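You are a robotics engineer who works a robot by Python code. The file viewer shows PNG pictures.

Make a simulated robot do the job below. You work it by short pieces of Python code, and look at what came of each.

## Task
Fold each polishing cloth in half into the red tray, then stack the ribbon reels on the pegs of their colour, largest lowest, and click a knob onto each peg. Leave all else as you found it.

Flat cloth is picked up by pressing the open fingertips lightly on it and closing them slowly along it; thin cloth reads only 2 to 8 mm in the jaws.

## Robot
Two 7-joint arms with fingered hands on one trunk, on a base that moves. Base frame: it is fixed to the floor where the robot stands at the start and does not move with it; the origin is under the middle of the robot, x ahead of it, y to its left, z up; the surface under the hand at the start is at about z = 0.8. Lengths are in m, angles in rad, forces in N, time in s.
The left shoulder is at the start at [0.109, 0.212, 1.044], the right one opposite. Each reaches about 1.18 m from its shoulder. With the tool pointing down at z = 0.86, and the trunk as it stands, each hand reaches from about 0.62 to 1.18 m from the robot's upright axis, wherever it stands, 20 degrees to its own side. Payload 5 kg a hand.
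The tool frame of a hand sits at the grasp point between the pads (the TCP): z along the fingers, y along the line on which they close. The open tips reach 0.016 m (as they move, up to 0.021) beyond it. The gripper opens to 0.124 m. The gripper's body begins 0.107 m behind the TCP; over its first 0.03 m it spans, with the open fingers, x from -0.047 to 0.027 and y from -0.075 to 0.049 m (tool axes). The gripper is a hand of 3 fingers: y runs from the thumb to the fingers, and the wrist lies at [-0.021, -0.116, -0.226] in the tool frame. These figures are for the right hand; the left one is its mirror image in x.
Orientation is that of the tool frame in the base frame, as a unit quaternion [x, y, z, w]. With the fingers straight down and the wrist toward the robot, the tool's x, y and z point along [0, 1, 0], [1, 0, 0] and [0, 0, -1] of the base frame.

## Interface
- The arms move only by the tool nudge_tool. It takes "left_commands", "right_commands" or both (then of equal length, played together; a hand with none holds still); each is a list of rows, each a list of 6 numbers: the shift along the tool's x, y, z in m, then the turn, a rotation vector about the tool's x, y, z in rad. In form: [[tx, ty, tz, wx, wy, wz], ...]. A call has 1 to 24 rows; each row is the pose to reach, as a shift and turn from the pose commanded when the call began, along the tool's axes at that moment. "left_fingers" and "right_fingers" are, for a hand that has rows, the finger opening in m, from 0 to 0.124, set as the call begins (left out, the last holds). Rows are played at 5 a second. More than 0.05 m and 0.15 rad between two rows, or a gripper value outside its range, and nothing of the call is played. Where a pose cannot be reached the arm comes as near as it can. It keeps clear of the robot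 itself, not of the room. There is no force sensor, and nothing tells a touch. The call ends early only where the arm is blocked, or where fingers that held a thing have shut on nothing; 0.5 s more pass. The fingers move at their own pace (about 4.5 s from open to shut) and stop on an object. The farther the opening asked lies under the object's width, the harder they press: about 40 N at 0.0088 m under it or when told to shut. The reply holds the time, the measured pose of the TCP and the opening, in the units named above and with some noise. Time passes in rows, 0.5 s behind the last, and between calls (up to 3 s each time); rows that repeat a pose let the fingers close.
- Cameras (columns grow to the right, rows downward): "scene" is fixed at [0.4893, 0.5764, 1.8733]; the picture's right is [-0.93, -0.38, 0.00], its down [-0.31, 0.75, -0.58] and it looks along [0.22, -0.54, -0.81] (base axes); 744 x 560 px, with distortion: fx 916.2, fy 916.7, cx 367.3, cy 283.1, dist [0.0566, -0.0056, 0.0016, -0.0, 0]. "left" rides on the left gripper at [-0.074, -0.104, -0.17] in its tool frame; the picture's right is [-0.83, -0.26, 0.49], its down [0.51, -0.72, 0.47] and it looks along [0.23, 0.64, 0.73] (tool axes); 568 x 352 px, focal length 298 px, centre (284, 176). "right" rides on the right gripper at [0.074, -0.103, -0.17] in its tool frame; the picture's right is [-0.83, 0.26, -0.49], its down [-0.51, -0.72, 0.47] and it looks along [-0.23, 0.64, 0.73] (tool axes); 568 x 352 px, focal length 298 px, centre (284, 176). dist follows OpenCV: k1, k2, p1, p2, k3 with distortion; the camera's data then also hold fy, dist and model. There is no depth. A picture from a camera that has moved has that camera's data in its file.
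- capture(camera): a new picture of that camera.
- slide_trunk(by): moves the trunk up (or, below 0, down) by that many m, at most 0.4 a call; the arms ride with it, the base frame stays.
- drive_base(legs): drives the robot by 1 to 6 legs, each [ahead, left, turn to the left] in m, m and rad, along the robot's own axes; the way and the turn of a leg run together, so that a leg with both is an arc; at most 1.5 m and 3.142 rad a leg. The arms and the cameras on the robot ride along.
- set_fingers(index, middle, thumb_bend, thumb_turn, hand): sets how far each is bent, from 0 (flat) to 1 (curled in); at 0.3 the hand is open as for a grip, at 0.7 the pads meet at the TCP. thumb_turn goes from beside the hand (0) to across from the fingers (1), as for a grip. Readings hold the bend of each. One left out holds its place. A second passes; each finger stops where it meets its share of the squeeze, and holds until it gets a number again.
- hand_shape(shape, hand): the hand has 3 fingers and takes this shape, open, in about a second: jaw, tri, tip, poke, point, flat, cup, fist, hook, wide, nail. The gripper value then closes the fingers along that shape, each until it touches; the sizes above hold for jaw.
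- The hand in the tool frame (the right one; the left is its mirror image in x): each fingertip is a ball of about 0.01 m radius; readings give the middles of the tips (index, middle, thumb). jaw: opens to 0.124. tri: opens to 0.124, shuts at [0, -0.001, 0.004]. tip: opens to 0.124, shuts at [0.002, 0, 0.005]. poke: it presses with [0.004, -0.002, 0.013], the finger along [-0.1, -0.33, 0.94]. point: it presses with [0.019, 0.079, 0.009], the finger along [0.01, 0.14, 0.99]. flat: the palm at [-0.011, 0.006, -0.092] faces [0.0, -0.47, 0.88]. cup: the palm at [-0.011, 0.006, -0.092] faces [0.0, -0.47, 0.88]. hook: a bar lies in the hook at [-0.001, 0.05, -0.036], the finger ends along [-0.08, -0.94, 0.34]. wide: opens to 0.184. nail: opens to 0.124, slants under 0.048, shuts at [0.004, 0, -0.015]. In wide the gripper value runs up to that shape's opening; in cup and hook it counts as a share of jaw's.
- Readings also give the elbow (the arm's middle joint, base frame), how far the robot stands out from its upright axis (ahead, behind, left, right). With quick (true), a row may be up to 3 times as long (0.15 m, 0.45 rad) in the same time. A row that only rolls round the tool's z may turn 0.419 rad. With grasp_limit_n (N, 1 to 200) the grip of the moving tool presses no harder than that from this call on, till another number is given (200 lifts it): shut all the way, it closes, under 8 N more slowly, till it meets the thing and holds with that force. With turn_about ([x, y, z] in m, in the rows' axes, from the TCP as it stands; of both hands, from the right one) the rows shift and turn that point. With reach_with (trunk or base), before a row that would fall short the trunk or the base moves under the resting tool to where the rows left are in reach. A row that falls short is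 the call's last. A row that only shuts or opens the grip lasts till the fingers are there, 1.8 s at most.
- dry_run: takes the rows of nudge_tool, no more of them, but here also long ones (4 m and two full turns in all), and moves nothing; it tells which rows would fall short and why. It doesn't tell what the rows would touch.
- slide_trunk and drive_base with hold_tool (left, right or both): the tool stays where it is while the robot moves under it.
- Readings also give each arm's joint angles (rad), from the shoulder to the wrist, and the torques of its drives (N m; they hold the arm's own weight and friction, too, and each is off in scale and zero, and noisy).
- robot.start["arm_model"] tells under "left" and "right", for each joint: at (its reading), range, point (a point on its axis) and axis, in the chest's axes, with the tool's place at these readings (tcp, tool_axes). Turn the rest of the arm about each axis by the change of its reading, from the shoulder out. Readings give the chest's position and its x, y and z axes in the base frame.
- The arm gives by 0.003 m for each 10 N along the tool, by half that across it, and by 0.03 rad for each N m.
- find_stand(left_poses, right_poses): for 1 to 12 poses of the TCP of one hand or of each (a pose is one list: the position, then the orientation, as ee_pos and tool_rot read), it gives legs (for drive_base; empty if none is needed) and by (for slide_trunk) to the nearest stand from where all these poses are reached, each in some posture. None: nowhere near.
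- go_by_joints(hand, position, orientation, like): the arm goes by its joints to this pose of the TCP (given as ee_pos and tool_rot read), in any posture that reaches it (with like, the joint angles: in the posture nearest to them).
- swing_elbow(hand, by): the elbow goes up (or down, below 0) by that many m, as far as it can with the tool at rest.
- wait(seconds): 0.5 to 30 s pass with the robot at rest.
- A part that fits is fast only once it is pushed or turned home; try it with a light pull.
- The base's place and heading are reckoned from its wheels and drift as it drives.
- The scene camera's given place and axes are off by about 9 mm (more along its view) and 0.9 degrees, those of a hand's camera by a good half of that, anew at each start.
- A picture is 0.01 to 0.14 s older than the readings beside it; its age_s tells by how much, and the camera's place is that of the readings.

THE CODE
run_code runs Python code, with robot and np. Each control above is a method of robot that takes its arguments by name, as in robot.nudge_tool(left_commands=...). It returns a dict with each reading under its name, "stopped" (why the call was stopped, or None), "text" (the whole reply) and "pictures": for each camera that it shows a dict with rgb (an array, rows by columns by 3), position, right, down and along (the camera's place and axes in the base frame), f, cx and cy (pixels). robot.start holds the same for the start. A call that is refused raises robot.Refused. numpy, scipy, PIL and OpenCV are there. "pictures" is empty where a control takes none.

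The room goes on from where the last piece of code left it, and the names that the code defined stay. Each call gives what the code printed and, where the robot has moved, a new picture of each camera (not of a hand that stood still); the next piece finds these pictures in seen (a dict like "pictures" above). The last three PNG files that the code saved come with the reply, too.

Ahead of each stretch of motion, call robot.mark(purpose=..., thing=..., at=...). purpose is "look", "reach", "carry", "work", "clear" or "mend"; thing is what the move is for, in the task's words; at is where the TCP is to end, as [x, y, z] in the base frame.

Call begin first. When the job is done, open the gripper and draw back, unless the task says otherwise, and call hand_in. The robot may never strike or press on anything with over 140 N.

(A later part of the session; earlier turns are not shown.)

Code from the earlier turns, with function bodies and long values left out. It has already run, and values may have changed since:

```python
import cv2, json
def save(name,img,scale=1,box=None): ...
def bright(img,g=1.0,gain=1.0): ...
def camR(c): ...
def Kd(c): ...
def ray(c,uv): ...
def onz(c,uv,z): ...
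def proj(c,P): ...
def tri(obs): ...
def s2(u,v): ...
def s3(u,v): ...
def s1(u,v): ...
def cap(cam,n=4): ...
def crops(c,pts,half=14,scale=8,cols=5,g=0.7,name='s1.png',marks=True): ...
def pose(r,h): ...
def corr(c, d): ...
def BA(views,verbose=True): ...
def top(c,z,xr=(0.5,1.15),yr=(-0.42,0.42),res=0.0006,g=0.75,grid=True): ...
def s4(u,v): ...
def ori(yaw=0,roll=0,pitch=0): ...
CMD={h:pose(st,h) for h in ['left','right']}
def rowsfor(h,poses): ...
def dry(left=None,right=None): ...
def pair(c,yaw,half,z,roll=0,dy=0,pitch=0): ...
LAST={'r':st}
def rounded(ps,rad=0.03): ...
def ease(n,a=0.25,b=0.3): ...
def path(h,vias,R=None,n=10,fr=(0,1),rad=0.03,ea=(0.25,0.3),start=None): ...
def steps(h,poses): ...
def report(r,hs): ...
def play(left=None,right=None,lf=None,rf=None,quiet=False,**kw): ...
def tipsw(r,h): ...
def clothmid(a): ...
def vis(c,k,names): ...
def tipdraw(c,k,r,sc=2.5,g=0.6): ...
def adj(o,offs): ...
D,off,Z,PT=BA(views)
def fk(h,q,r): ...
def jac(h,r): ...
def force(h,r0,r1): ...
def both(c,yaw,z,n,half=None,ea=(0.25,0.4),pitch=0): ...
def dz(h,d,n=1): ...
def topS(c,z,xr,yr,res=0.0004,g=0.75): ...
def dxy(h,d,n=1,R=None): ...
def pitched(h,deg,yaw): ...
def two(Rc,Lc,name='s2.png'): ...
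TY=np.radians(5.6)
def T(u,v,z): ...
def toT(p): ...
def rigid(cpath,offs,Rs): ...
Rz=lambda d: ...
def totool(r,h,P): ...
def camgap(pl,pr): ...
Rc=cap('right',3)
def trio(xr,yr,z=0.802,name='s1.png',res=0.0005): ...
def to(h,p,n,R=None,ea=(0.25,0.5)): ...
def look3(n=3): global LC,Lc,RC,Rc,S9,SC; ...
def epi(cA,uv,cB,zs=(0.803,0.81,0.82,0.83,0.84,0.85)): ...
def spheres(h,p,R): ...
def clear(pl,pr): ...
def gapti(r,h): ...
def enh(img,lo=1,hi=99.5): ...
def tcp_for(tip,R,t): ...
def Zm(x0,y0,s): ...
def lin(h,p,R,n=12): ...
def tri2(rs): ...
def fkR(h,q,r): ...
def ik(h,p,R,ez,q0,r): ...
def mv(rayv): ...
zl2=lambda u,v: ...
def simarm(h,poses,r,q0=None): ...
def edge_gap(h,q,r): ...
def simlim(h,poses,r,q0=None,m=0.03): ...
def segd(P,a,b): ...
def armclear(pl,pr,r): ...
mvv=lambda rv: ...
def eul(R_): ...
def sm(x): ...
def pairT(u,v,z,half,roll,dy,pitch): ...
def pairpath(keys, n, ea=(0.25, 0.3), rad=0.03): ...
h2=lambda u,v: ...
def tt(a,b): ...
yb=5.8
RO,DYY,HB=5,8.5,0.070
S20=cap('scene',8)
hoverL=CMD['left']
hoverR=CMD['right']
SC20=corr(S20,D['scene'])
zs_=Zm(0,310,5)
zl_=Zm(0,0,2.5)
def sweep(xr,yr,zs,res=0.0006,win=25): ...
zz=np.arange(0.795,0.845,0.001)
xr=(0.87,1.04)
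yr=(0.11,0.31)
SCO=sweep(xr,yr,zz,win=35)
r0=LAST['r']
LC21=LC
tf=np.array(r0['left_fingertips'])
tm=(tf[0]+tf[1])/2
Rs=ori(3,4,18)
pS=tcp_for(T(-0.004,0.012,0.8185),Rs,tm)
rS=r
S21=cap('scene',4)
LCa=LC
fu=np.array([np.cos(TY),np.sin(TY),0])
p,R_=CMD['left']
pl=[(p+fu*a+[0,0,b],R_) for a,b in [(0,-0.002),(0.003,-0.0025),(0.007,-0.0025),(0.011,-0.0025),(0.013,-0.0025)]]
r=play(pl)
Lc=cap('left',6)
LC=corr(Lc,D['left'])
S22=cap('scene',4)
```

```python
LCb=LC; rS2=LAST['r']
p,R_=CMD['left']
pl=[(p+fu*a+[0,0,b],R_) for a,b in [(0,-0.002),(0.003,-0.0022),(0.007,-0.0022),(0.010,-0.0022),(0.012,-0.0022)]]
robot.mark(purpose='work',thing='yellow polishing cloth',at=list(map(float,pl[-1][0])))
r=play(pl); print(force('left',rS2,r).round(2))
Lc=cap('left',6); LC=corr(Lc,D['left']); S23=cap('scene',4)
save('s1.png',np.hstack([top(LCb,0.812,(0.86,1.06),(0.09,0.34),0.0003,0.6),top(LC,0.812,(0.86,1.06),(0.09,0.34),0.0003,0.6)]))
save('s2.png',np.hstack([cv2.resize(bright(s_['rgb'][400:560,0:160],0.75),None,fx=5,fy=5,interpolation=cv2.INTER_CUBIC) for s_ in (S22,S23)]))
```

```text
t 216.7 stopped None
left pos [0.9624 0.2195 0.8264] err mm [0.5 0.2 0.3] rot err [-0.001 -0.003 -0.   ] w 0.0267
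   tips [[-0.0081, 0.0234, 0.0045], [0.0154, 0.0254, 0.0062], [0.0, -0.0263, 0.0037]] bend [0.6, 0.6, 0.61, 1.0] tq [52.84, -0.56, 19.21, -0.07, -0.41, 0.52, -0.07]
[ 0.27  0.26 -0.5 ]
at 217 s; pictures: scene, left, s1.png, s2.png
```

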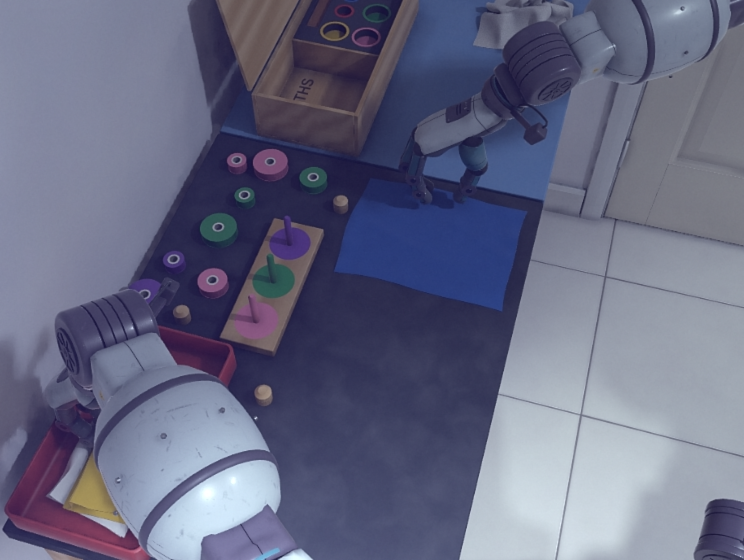

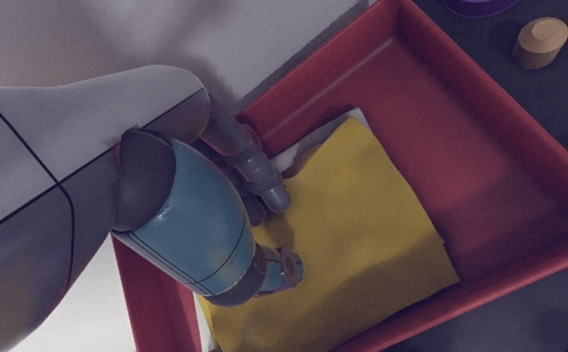

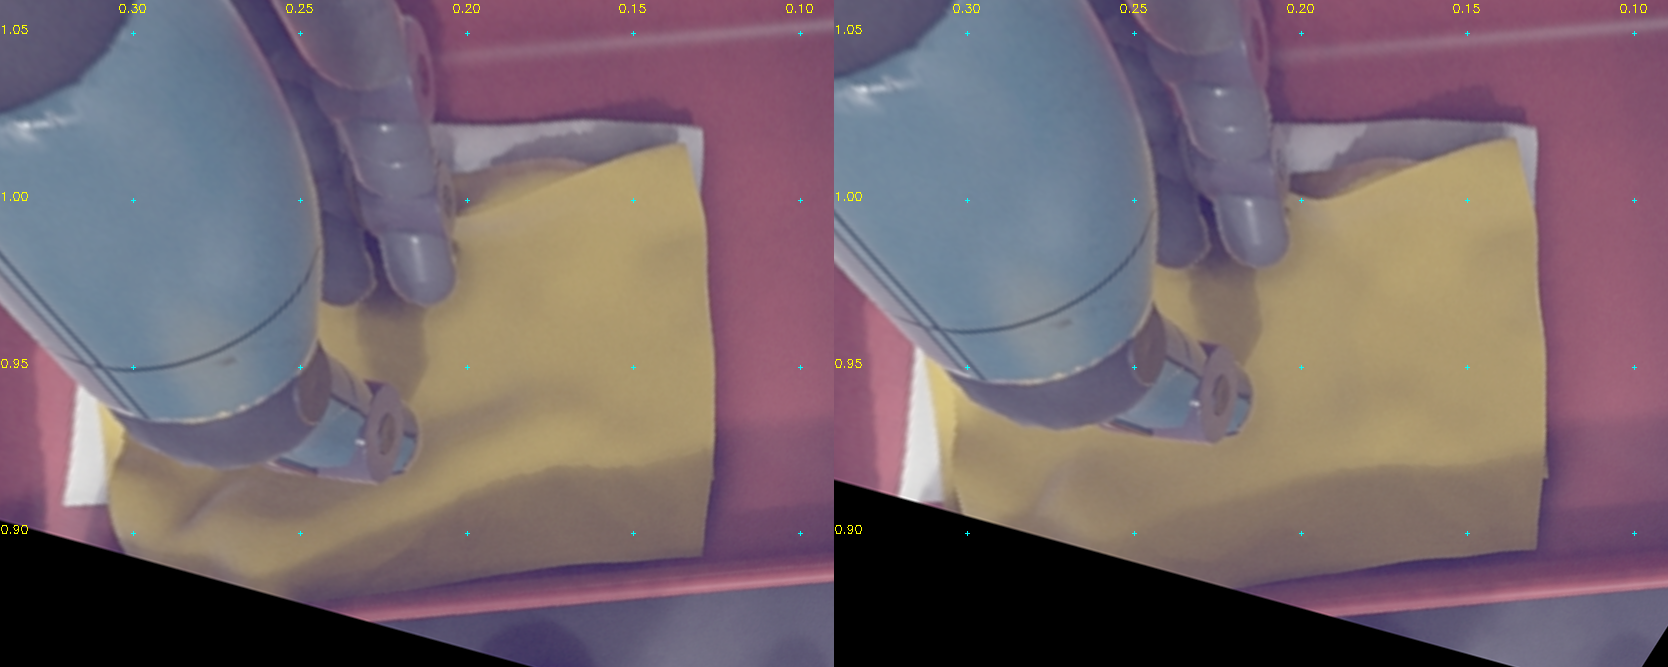

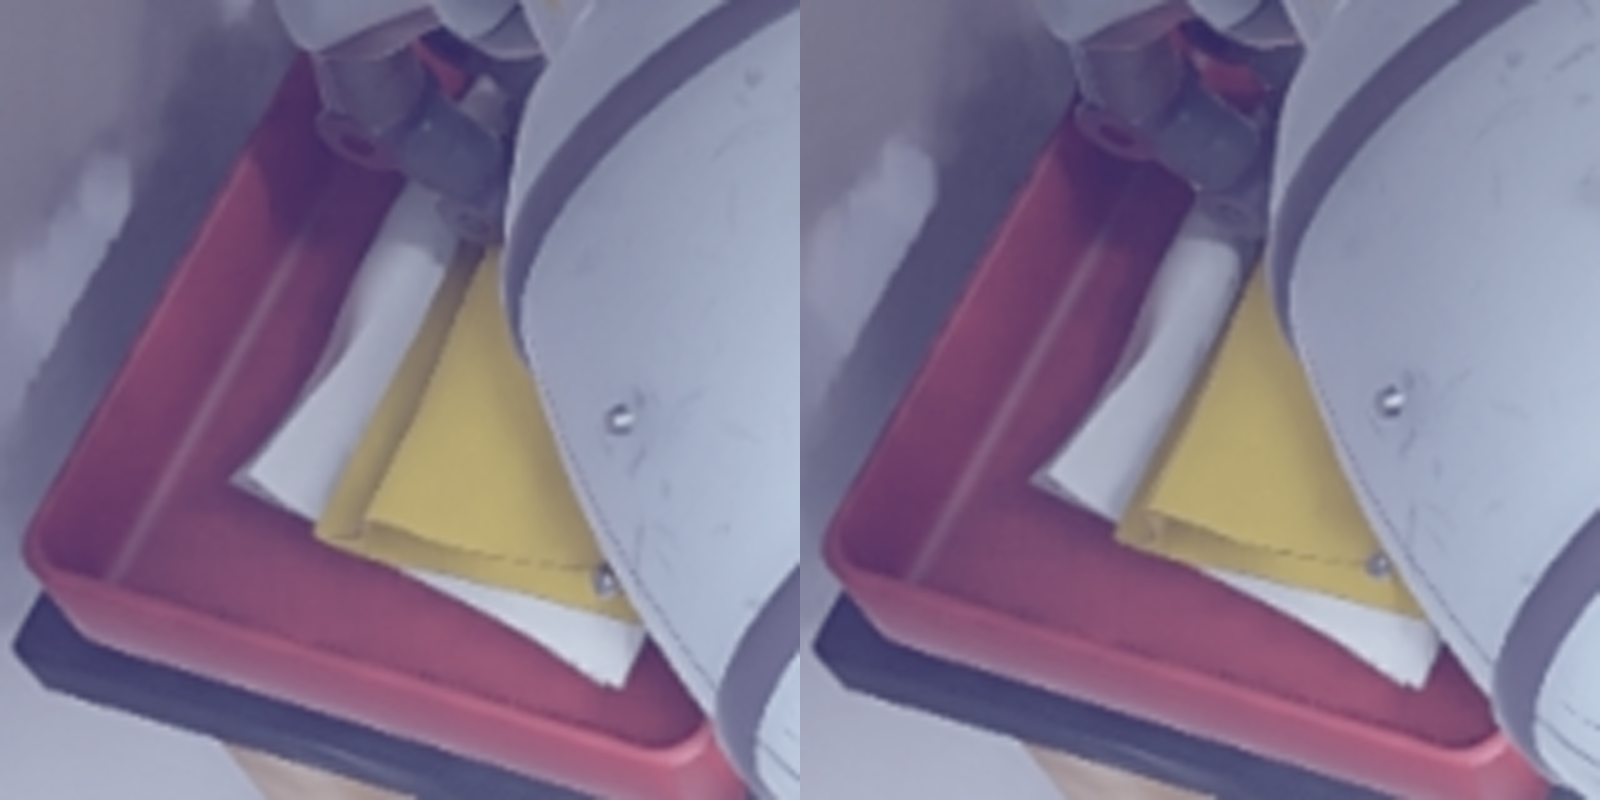

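```python
LCc=LC; rS3=LAST['r']
p,R_=CMD['left']
pl=[(p+fu*a+[0,0,b],R_) for a,b in [(0.002,-0.0005),(0.006,-0.0005),(0.009,-0.0005),(0.011,-0.0005)]]
robot.mark(purpose='work',thing='yellow polishing cloth',at=list(map(float,pl[-1][0])))
r=play(pl); print(force('left',rS2,r).round(2))
Lc=cap('left',6); LC=corr(Lc,D['left']); S24=cap('scene',4)
save('s1.png',np.hstack([top(LCc,0.812,(0.86,1.06),(0.09,0.34),0.0003,0.6),top(LC,0.812,(0.86,1.06),(0.09,0.34),0.0003,0.6)]))
save('s2.png',np.hstack([cv2.resize(bright(s_['rgb'][400:560,0:160],0.75),None,fx=5,fy=5,interpolation=cv2.INTER_CUBIC) for s_ in (S23,S24)]))
```

```text
t 217.8 stopped None
left pos [0.9736 0.2206 0.8265] err mm [0.7 0.2 0.9] rot err [-0.    -0.004 -0.002] w 0.0264
   tips [[-0.0081, 0.0234, 0.0045], [0.0154, 0.0254, 0.0062], [0.0, -0.0263, 0.0037]] bend [0.6, 0.6, 0.61, 1.0] tq [53.75, 0.19, 18.12, 0.4, -0.35, 0.71, 0.03]
[ 0.02  0.06 -0.82]
at 218 s; pictures: scene, left, s1.png, s2.png
```

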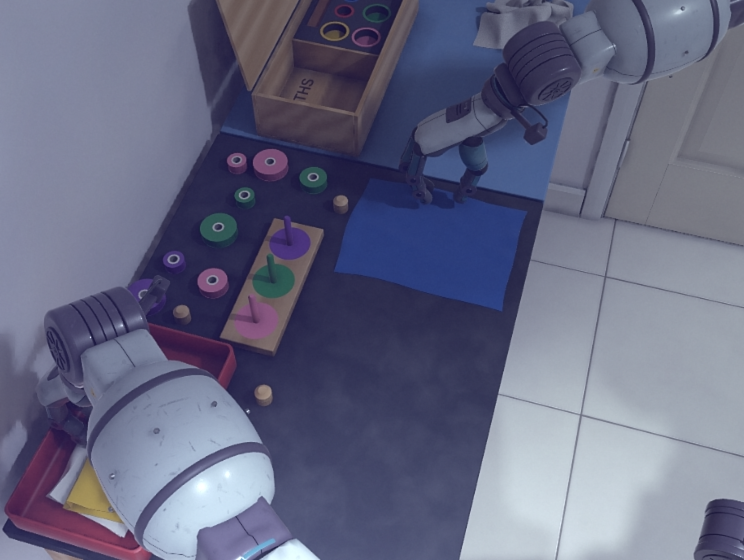

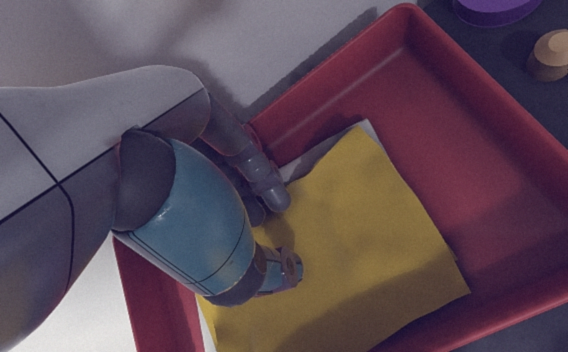

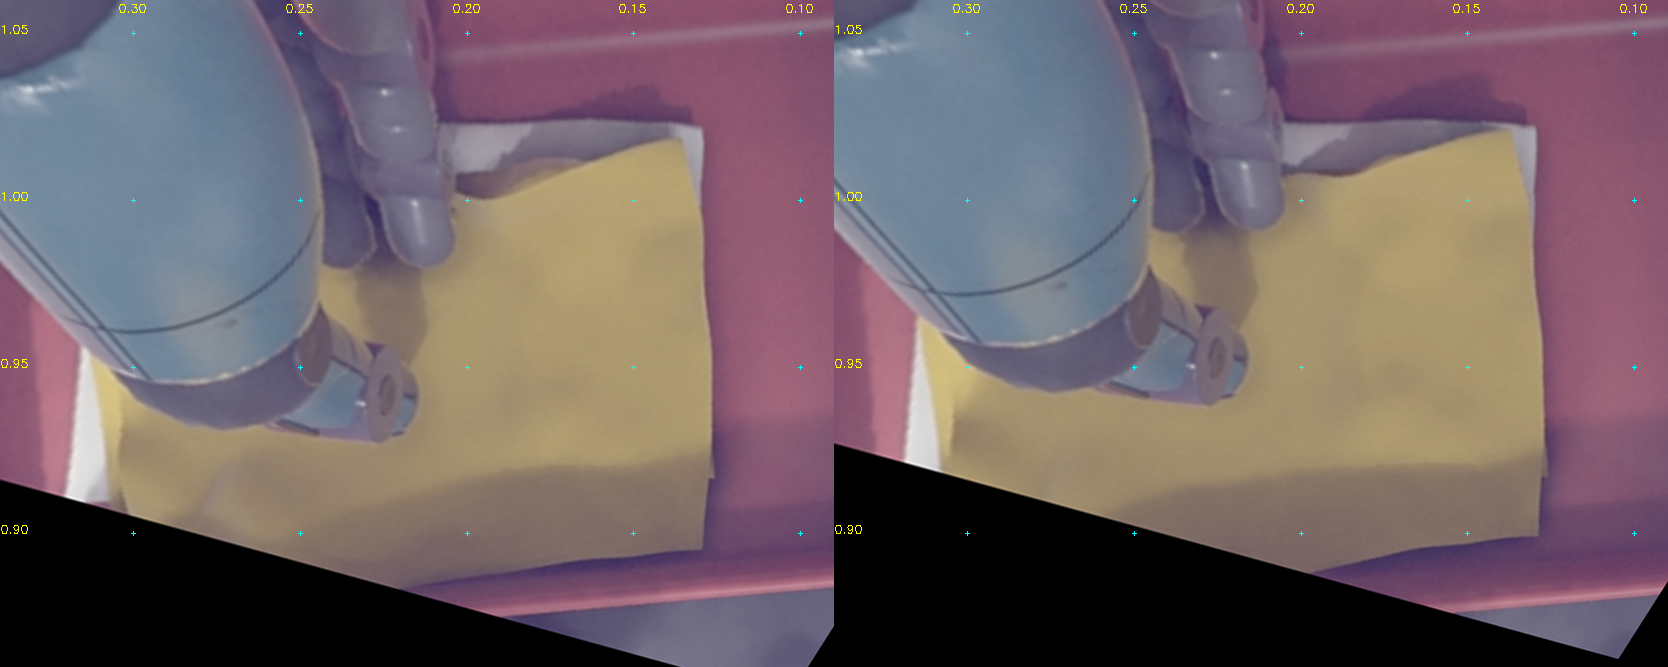

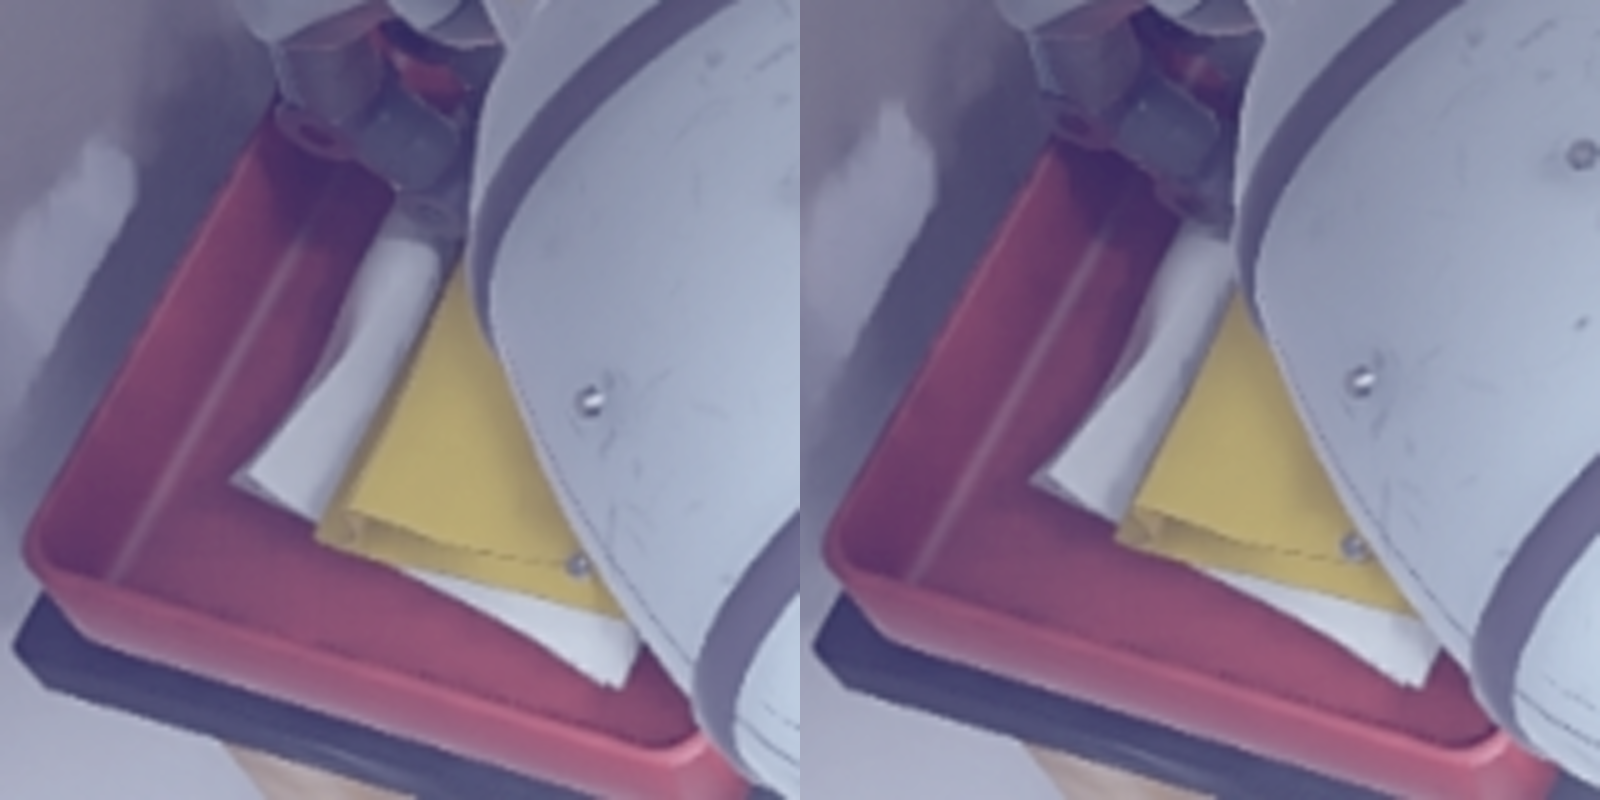

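```python
p,R_=CMD['left']
Rv2=ori(-3,0,24); pv2=T(-0.035,0.115,0.885)
pl=path('left',[p+[0,0,0.04],pv2],Rv2,n=7,fr=(0.2,1),rad=0.025,ea=(0.3,0.35))
print(steps('left',pl))
robot.mark(purpose='clear',thing='yellow polishing cloth',at=list(map(float,pv2)))
r=play(pl)
Lc=cap('left',8); LC=corr(Lc,D['left'])
save('s2.png',bright(Lc['rgb'],0.6),2.5)
save('s1.png',np.vstack([top(LC21,0.808,(0.86,1.05),(0.08,0.36),0.0003,0.6),top(LC,0.808,(0.86,1.05),(0.08,0.36),0.0003,0.6)]))
```

```text
(np.float64(0.030816098552112235), 0.04151690664308105)
t 219.6 stopped None
left pos [0.9184 0.3229 0.8846] err mm [ 1.   0.9 -0.4] rot err [-0.002 -0.006  0.001] w 0.0267
   tips [[-0.0081, 0.0234, 0.0045], [0.0154, 0.0254, 0.0062], [0.0, -0.0263, 0.0037]] bend [0.6, 0.6, 0.61, 1.0] tq [49.99, -1.87, 19.55, 0.27, 0.06, 0.42, -0.06]
at 220 s; pictures: scene, left, s2.png, s1.png
```

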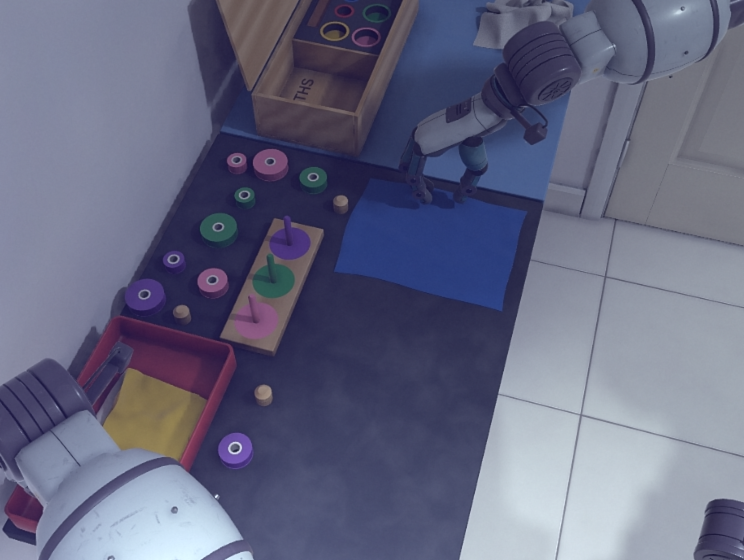

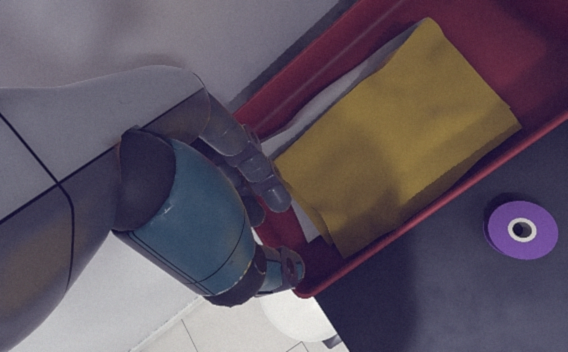

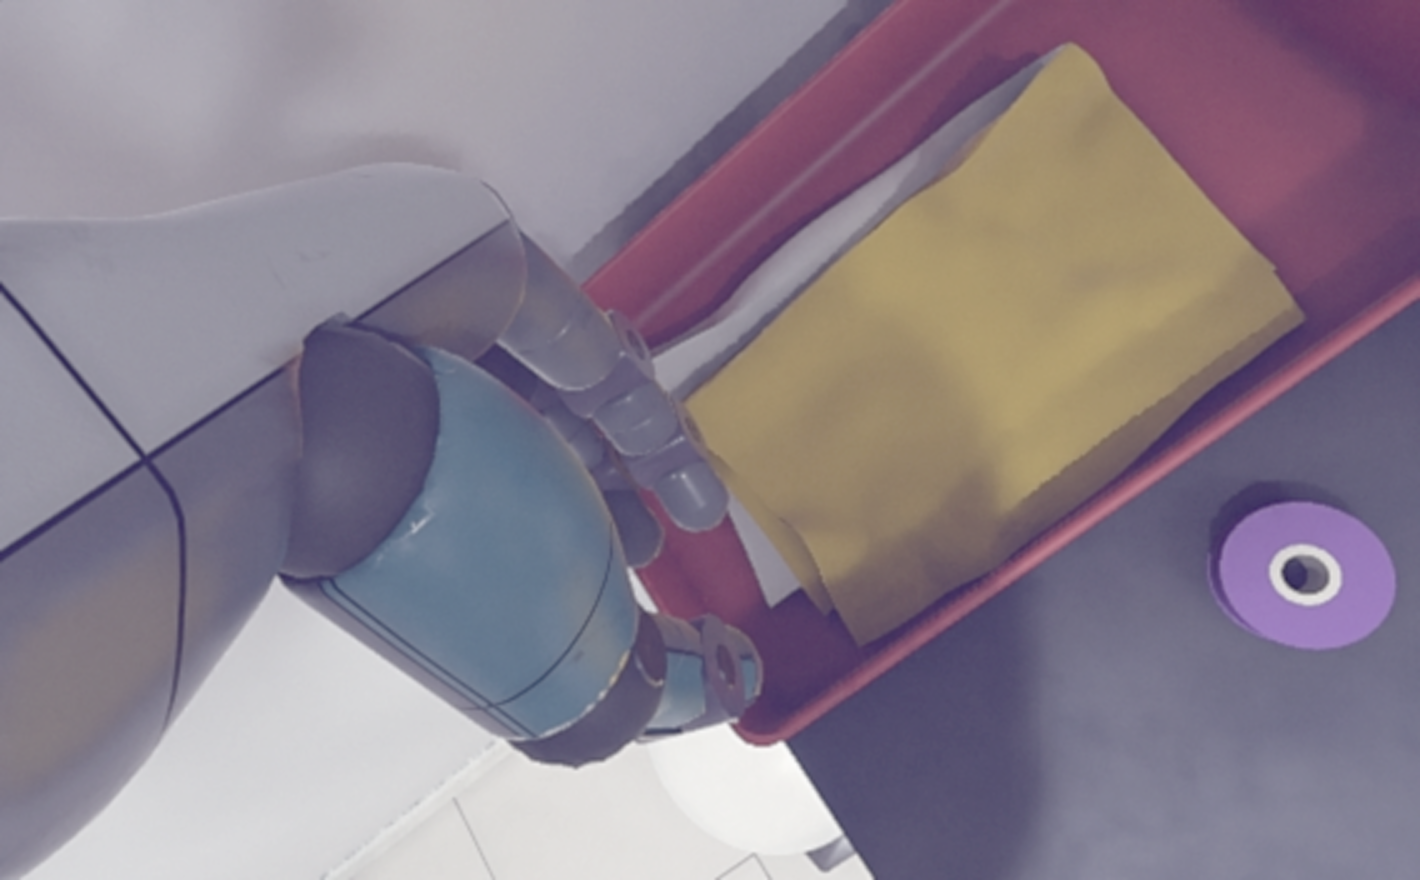

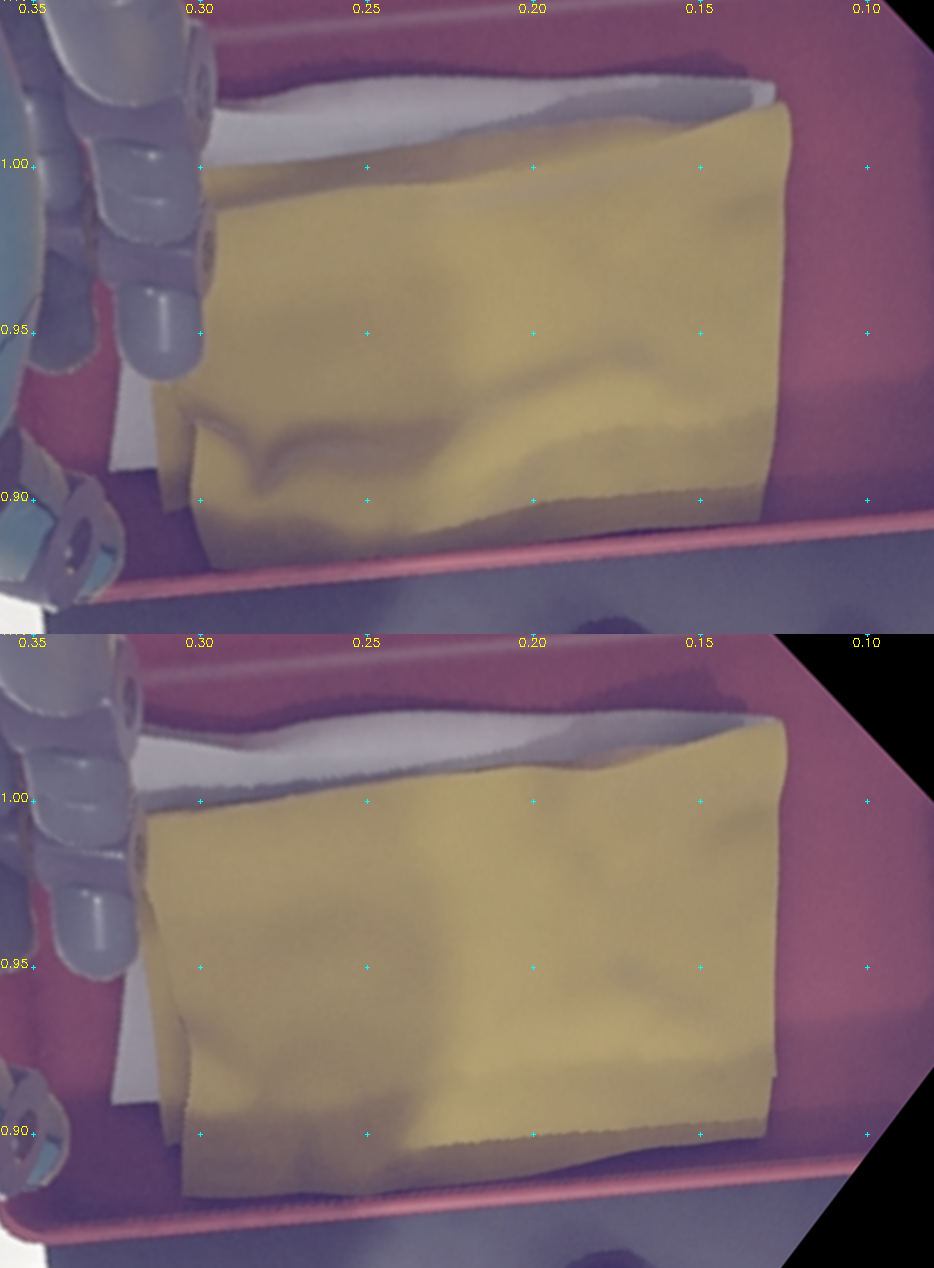

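```python
bl=(np.array([0.7118,-0.1685,0.8160]),hoverL[1]); br=(np.array([0.7243,-0.3085,0.8170]),hoverR[1])
pl=path('left',[np.array([0.80,0.17,0.905]),np.array([0.712,-0.14,0.875]),bl[0]],bl[1],n=19,fr=(0.05,0.7),rad=0.06,ea=(0.2,0.4))
pr=[CMD['right']]*14+path('right',[br[0]],n=5)
print(steps('left',pl),clear(pl,pr),camgap(pl,pr))
for a in pl[:7]: print(a[0].round(3),toT(a[0]).round(3))
txt=dry(pl,pr); print(txt[:40])
if txt.startswith('every') and clear(pl,pr)[0]>0.01 and steps('left',pl)[0]<0.05:
    robot.mark(purpose='reach',thing='blue polishing cloth',at=list(map(float,bl[0])))
    r=play(pl,pr); rB0=r
    for h in ['left','right']: print(h,tipsw(r,h).round(4))
    look3(4); two(Rc,Lc)
```

```text
(np.float64(0.041842503235415135), 0.041513654846946677) (np.float64(0.016), 18, 0, 0) 0.05199757728310269
[0.912 0.315 0.886] [-0.041  0.109]
[0.901 0.3   0.888] [-0.054  0.095]
[0.883 0.278 0.891] [-0.074  0.074]
[0.86  0.247 0.895] [-0.1    0.046]
[0.834 0.214 0.899] [-0.128  0.016]
[0.811 0.179 0.902] [-0.154 -0.017]
[0.793 0.142 0.902] [-0.176 -0.053]
every row is in reach
left fingertips at
t 223.7 stopped None
left pos [ 0.7132 -0.1691  0.816 ] err mm [ 1.4 -0.6  0. ] rot err [-0.002  0.002  0.   ] w 0.0267
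   tips [[-0.0081, 0.0234, 0.0045], [0.0154, 0.0254, 0.0062], [0.0, -0.0263, 0.0037]] bend [0.6, 0.6, 0.61, 1.0] tq [45.08, 1.86, 21.1, 0.16, -1.16, 0.25, -0.04]
right pos [ 0.7262 -0.308   0.8165] err mm [ 1.9  0.5 -0.5] rot err [ 0.007 -0.002 -0.001] w 0.0304
   tips [[0.0084, 0.0243, 0.0049], [-0.0157, 0.0244, 0.0039], [-0.0007, -0.025, 0.0032]] bend [0.6, 0.61, 0.6, 1.0] tq [27.03, -6.81, 20.48, 0.36, -0.33, -1.32, 0.37]
left [[ 0.7358 -0.1788  0.8108]
 [ 0.7388 -0.1556  0.8069]
 [ 0.6867 -0.168   0.814 ]]
right [[ 0.7475 -0.2934  0.8119]
 [ 0.7535 -0.3168  0.8106]
 [ 0.702  -0.3146  0.8138]]
at 224 s; pictures: scene, right, left, s2.png
```

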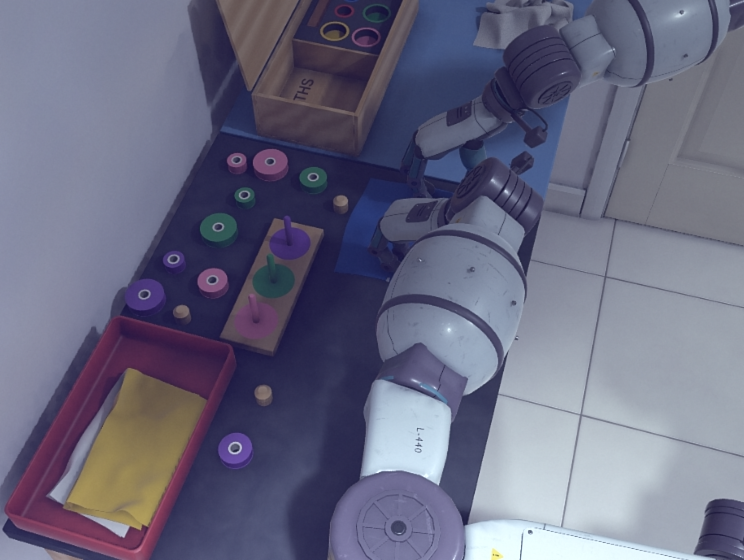

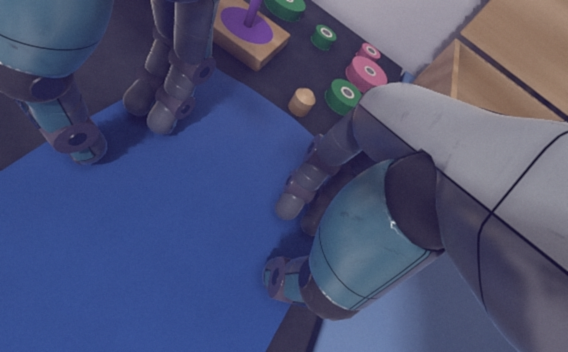

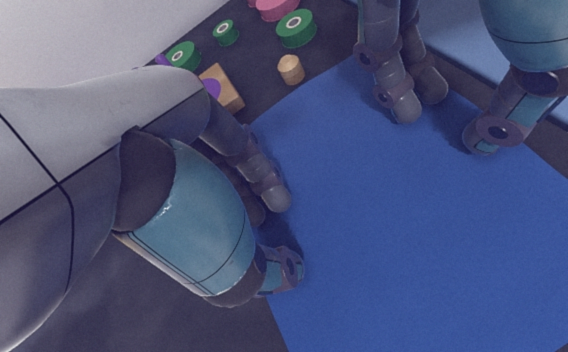

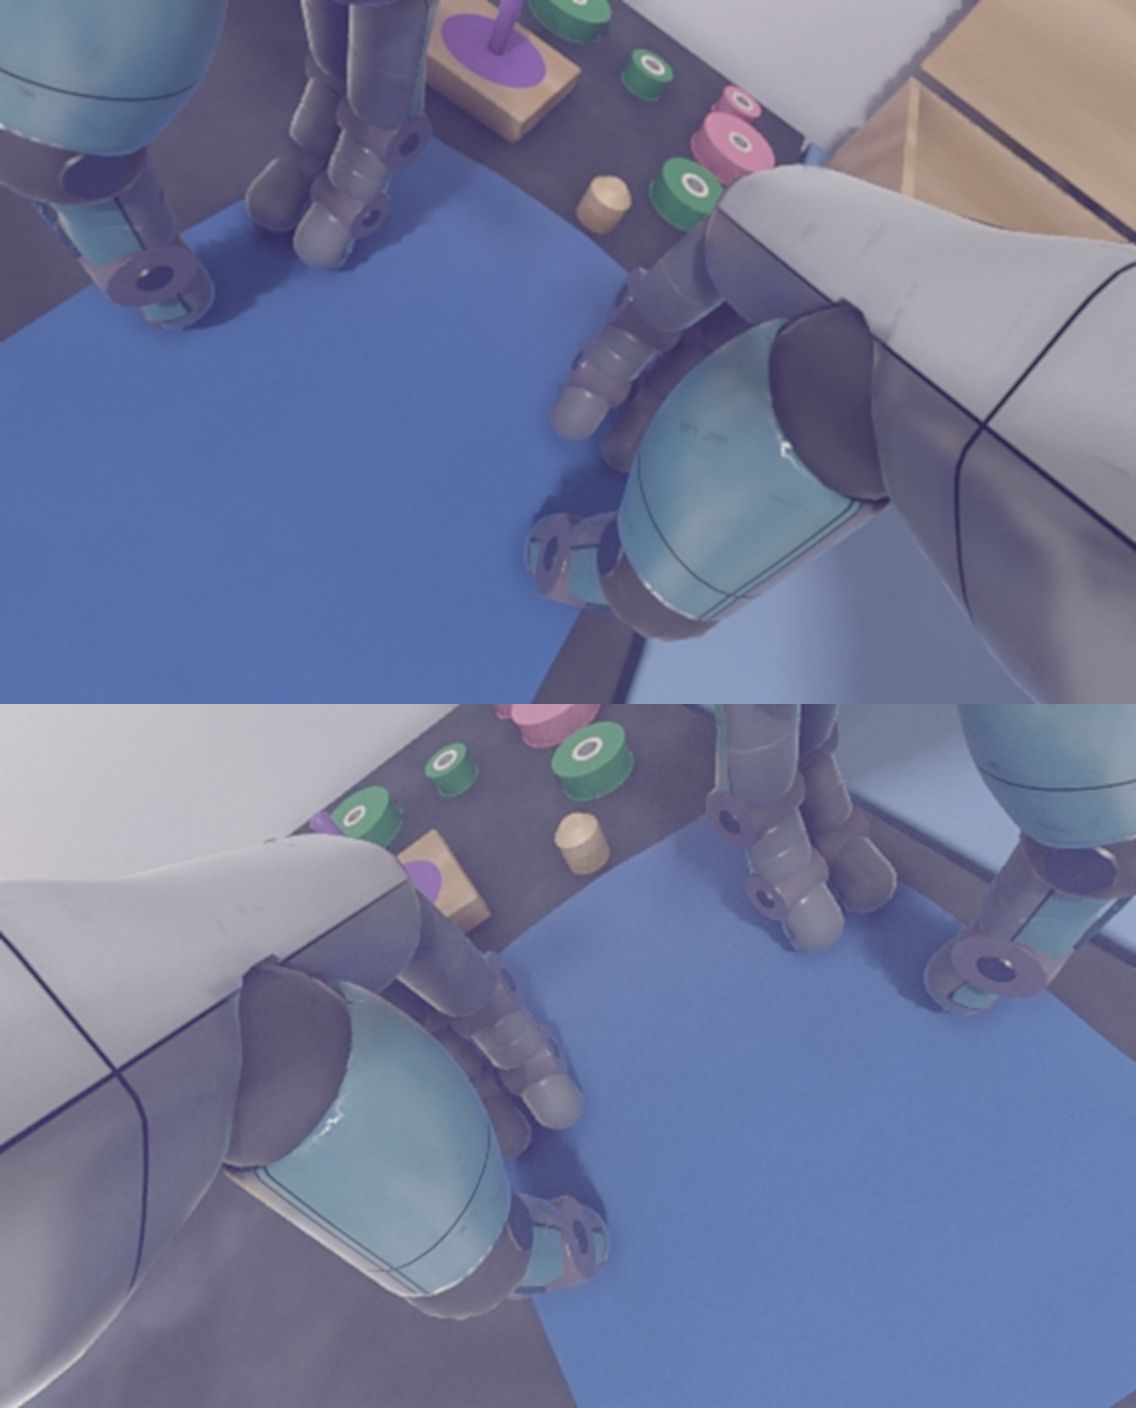

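```python
def avgread(n=6):
    rs=[robot.capture(camera='scene') for i in range(n)]
    o={k:v for k,v in rs[-1].items() if k!='pictures'}
    for h in ['left','right']:
        for k in ['_joint torques','_ee_pos','_joint angles']:
            if h+k in o: o[h+k]=np.mean([x[h+k] for x in rs],0)
    return o
a0=avgread(); print([k for k in a0][:8])
RlB=ori(yb-DYY,-4.5,1.5)
pl=path('left',[CMD['left'][0]+[0,0,-0.0042]],RlB,n=2); pr=dz('right',-0.0028,2)
robot.mark(purpose='reach',thing='blue polishing cloth',at=list(map(float,pl[-1][0])))
r=play(pl,pr); rB1=r
for h in ['left','right']: print(h,tipsw(r,h).round(4),force(h,rB0,r).round(2))
```

```text
['stopped', 'text', 'taken']
t 224.6 stopped None
left pos [ 0.7128 -0.1685  0.8123] err mm [1.  0.  0.5] rot err [-0.    -0.007 -0.004] w 0.0267
   tips [[-0.0081, 0.0234, 0.0045], [0.0154, 0.0254, 0.0062], [0.0, -0.0263, 0.0037]] bend [0.6, 0.6, 0.61, 1.0] tq [43.67, 0.79, 20.48, 0.16, -1.03, 0.11, 0.01]
right pos [ 0.726 -0.308  0.814] err mm [ 1.7  0.5 -0.2] rot err [ 0.005 -0.002 -0.001] w 0.0307
   tips [[0.0084, 0.0243, 0.0049], [-0.0157, 0.0244, 0.0039], [-0.0007, -0.025, 0.0032]] bend [0.6, 0.61, 0.6, 1.0] tq [26.49, -6.85, 19.12, 0.71, -0.27, -1.16, 0.34]
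left [[ 0.7356 -0.1782  0.808 ]
 [ 0.7388 -0.155   0.8044]
 [ 0.6865 -0.1674  0.8091]] [0.03 0.55 1.89]
right [[ 0.7473 -0.2935  0.8093]
 [ 0.7533 -0.3168  0.8081]
 [ 0.7018 -0.3146  0.8113]] [ 0.31 -0.13  1.44]
at 225 s; pictures: scene, left
```

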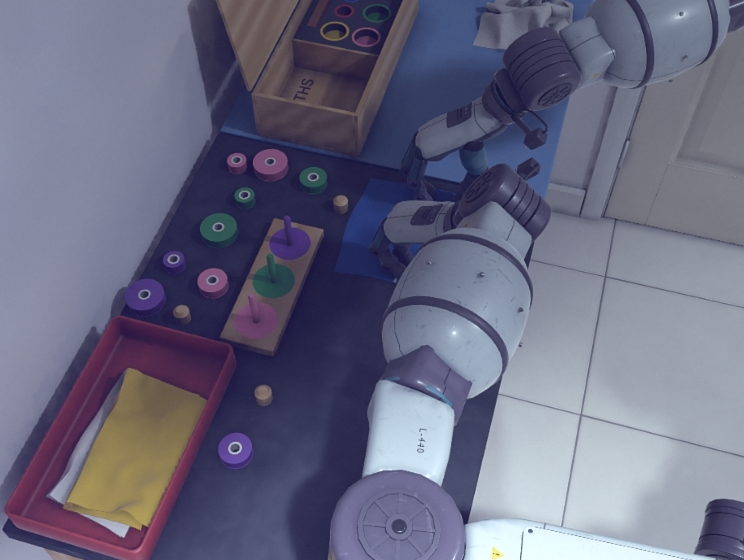

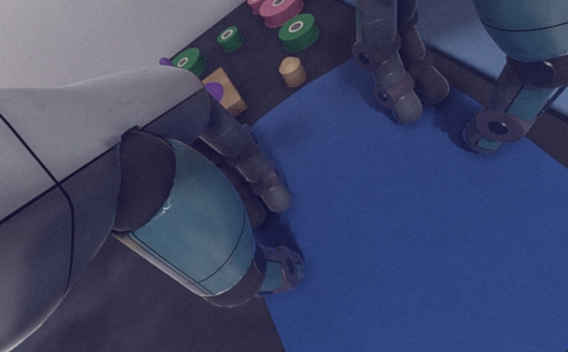

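```python
pl=dz('left',-0.0012,1); pr=dz('right',-0.0012,1)
r=play(pl,pr); rB2=r
def force6(h,r0,r1):
    J=jac(h,r1); return J.shape
for h in ['left','right']: print(h,tipsw(r,h).round(4),force(h,rB1,r).round(2),force(h,rB0,r).round(2),(np.array(r[h+'_joint torques'])-np.array(rB1[h+'_joint torques'])).round(2))
look3(4)
save('s1.png',np.hstack([cv2.resize(bright(Rc['rgb'][60:200,20:240],0.6),None,fx=4,fy=4,interpolation=cv2.INTER_CUBIC),cv2.resize(bright(Lc['rgb'][50:190,330:550],0.5),None,fx=4,fy=4,interpolation=cv2.INTER_CUBIC)]))
```

```text
t 225.3 stopped None
left pos [ 0.7129 -0.1685  0.8122] err mm [1.1 0.  1.6] rot err [-0.    -0.01  -0.005] w 0.0281
   tips [[-0.0081, 0.0234, 0.0045], [0.0154, 0.0254, 0.0062], [0.0, -0.0263, 0.0037]] bend [0.6, 0.6, 0.61, 1.0] tq [43.0, 0.62, 19.87, 0.24, -0.69, 0.14, -0.03]
right pos [ 0.7261 -0.3085  0.8141] err mm [1.8 0.  1.1] rot err [ 0.005 -0.005 -0.001] w 0.031
   tips [[0.0084, 0.0243, 0.0049], [-0.015, 0.0235, 0.0045], [-0.0007, -0.025, 0.0032]] bend [0.6, 0.61, 0.6, 1.0] tq [25.73, -7.42, 18.27, 1.76, 0.07, -1.13, 0.39]
left [[ 0.7357 -0.1782  0.808 ]
 [ 0.7389 -0.155   0.8044]
 [ 0.6866 -0.1674  0.8089]] [ 0.63 -0.02  1.06] [0.66 0.53 2.95] [-0.67 -0.17 -0.61  0.08  0.34  0.03 -0.04]
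right [[ 0.7474 -0.294   0.8095]
 [ 0.7524 -0.3168  0.8078]
 [ 0.7019 -0.3151  0.8113]] [ 1.03 -1.25  1.08] [ 1.34 -1.38  2.52] [-0.76 -0.57 -0.85  1.05  0.34  0.03  0.05]
at 225 s; pictures: scene, s1.png
```

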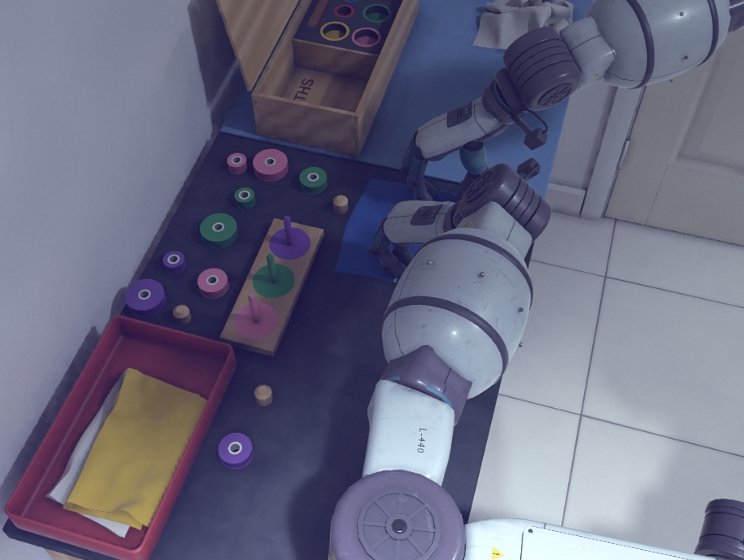

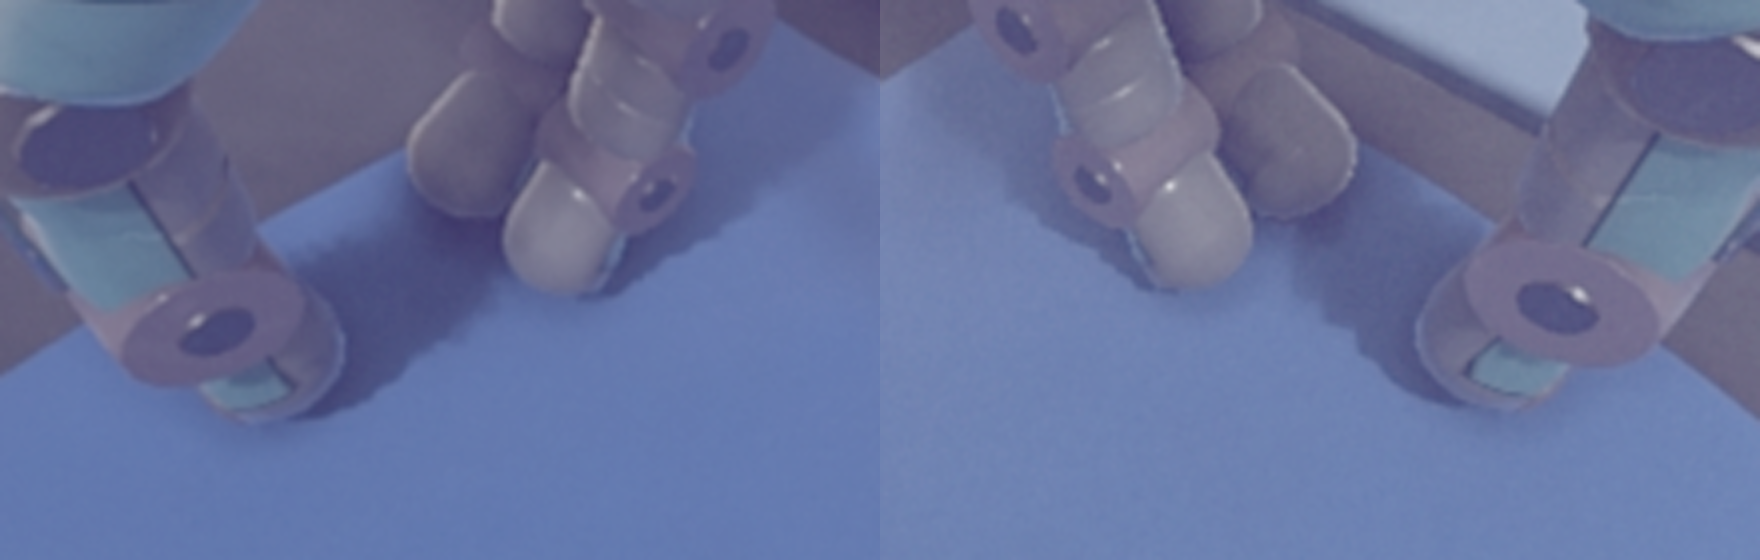

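```python
fb=np.array([np.cos(np.radians(yb)),np.sin(np.radians(yb)),0]); lb=np.array([-fb[1],fb[0],0])
sch=[0.003,0.006,0.009,0.012,0.0145,0.016,0.016,0.016]
Rl2=ori(yb-DYY,-4.5,0.7); Rr2=ori(yb+DYY,5,0.2)
pL,_=CMD['left']; pR,_=CMD['right']
pl=[(pL-fb*s_-lb*0.0015*s_/0.016+[0,0,-0.0003-0.0003*s_/0.016],Rl2) for s_ in sch]
pr=[(pR-fb*s_+lb*0.0015*s_/0.016+[0,0,-0.0006-0.0005*s_/0.016],Rr2) for s_ in sch]
print(clear(pl,pr))
robot.mark(purpose='reach',thing='blue polishing cloth',at=list(map(float,pl[-1][0])))
r=play(pl,pr,lf=0,rf=0); rB3=r
print(gapti(r,'left'),gapti(r,'right'))
look3(3); two(Rc,Lc)
```

```text
(np.float64(0.0121), 5, 0, 0)
t 227.4 stopped None
left pos [ 0.6963 -0.1713  0.81  ] err mm [0.3 0.3 0. ] rot err [-0.002 -0.004 -0.002] w 0.0
   tips [[-0.0082, -0.0035, 0.0032], [0.0164, 0.0179, 0.0032], [0.0057, 0.0037, -0.0001]] bend [0.72, 0.66, 0.7, 1.0] tq [43.14, 2.11, 20.79, -0.73, -1.1, 0.07, -0.1]
right pos [ 0.7106 -0.3086  0.814 ] err mm [2.4 0.  2.1] rot err [-0.003 -0.009 -0.   ] w 0.0046
   tips [[0.008, 0.0048, 0.0051], [-0.0157, 0.027, 0.0051], [-0.0003, -0.0115, 0.0036]] bend [0.7, 0.59, 0.71, 1.0] tq [21.42, -6.28, 15.41, 1.39, 0.24, -0.36, 0.38]
(np.float64(0.016), np.float64(0.0181)) (np.float64(0.0184), np.float64(0.0415))
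at 227 s; pictures: scene, right, left, s2.png
```

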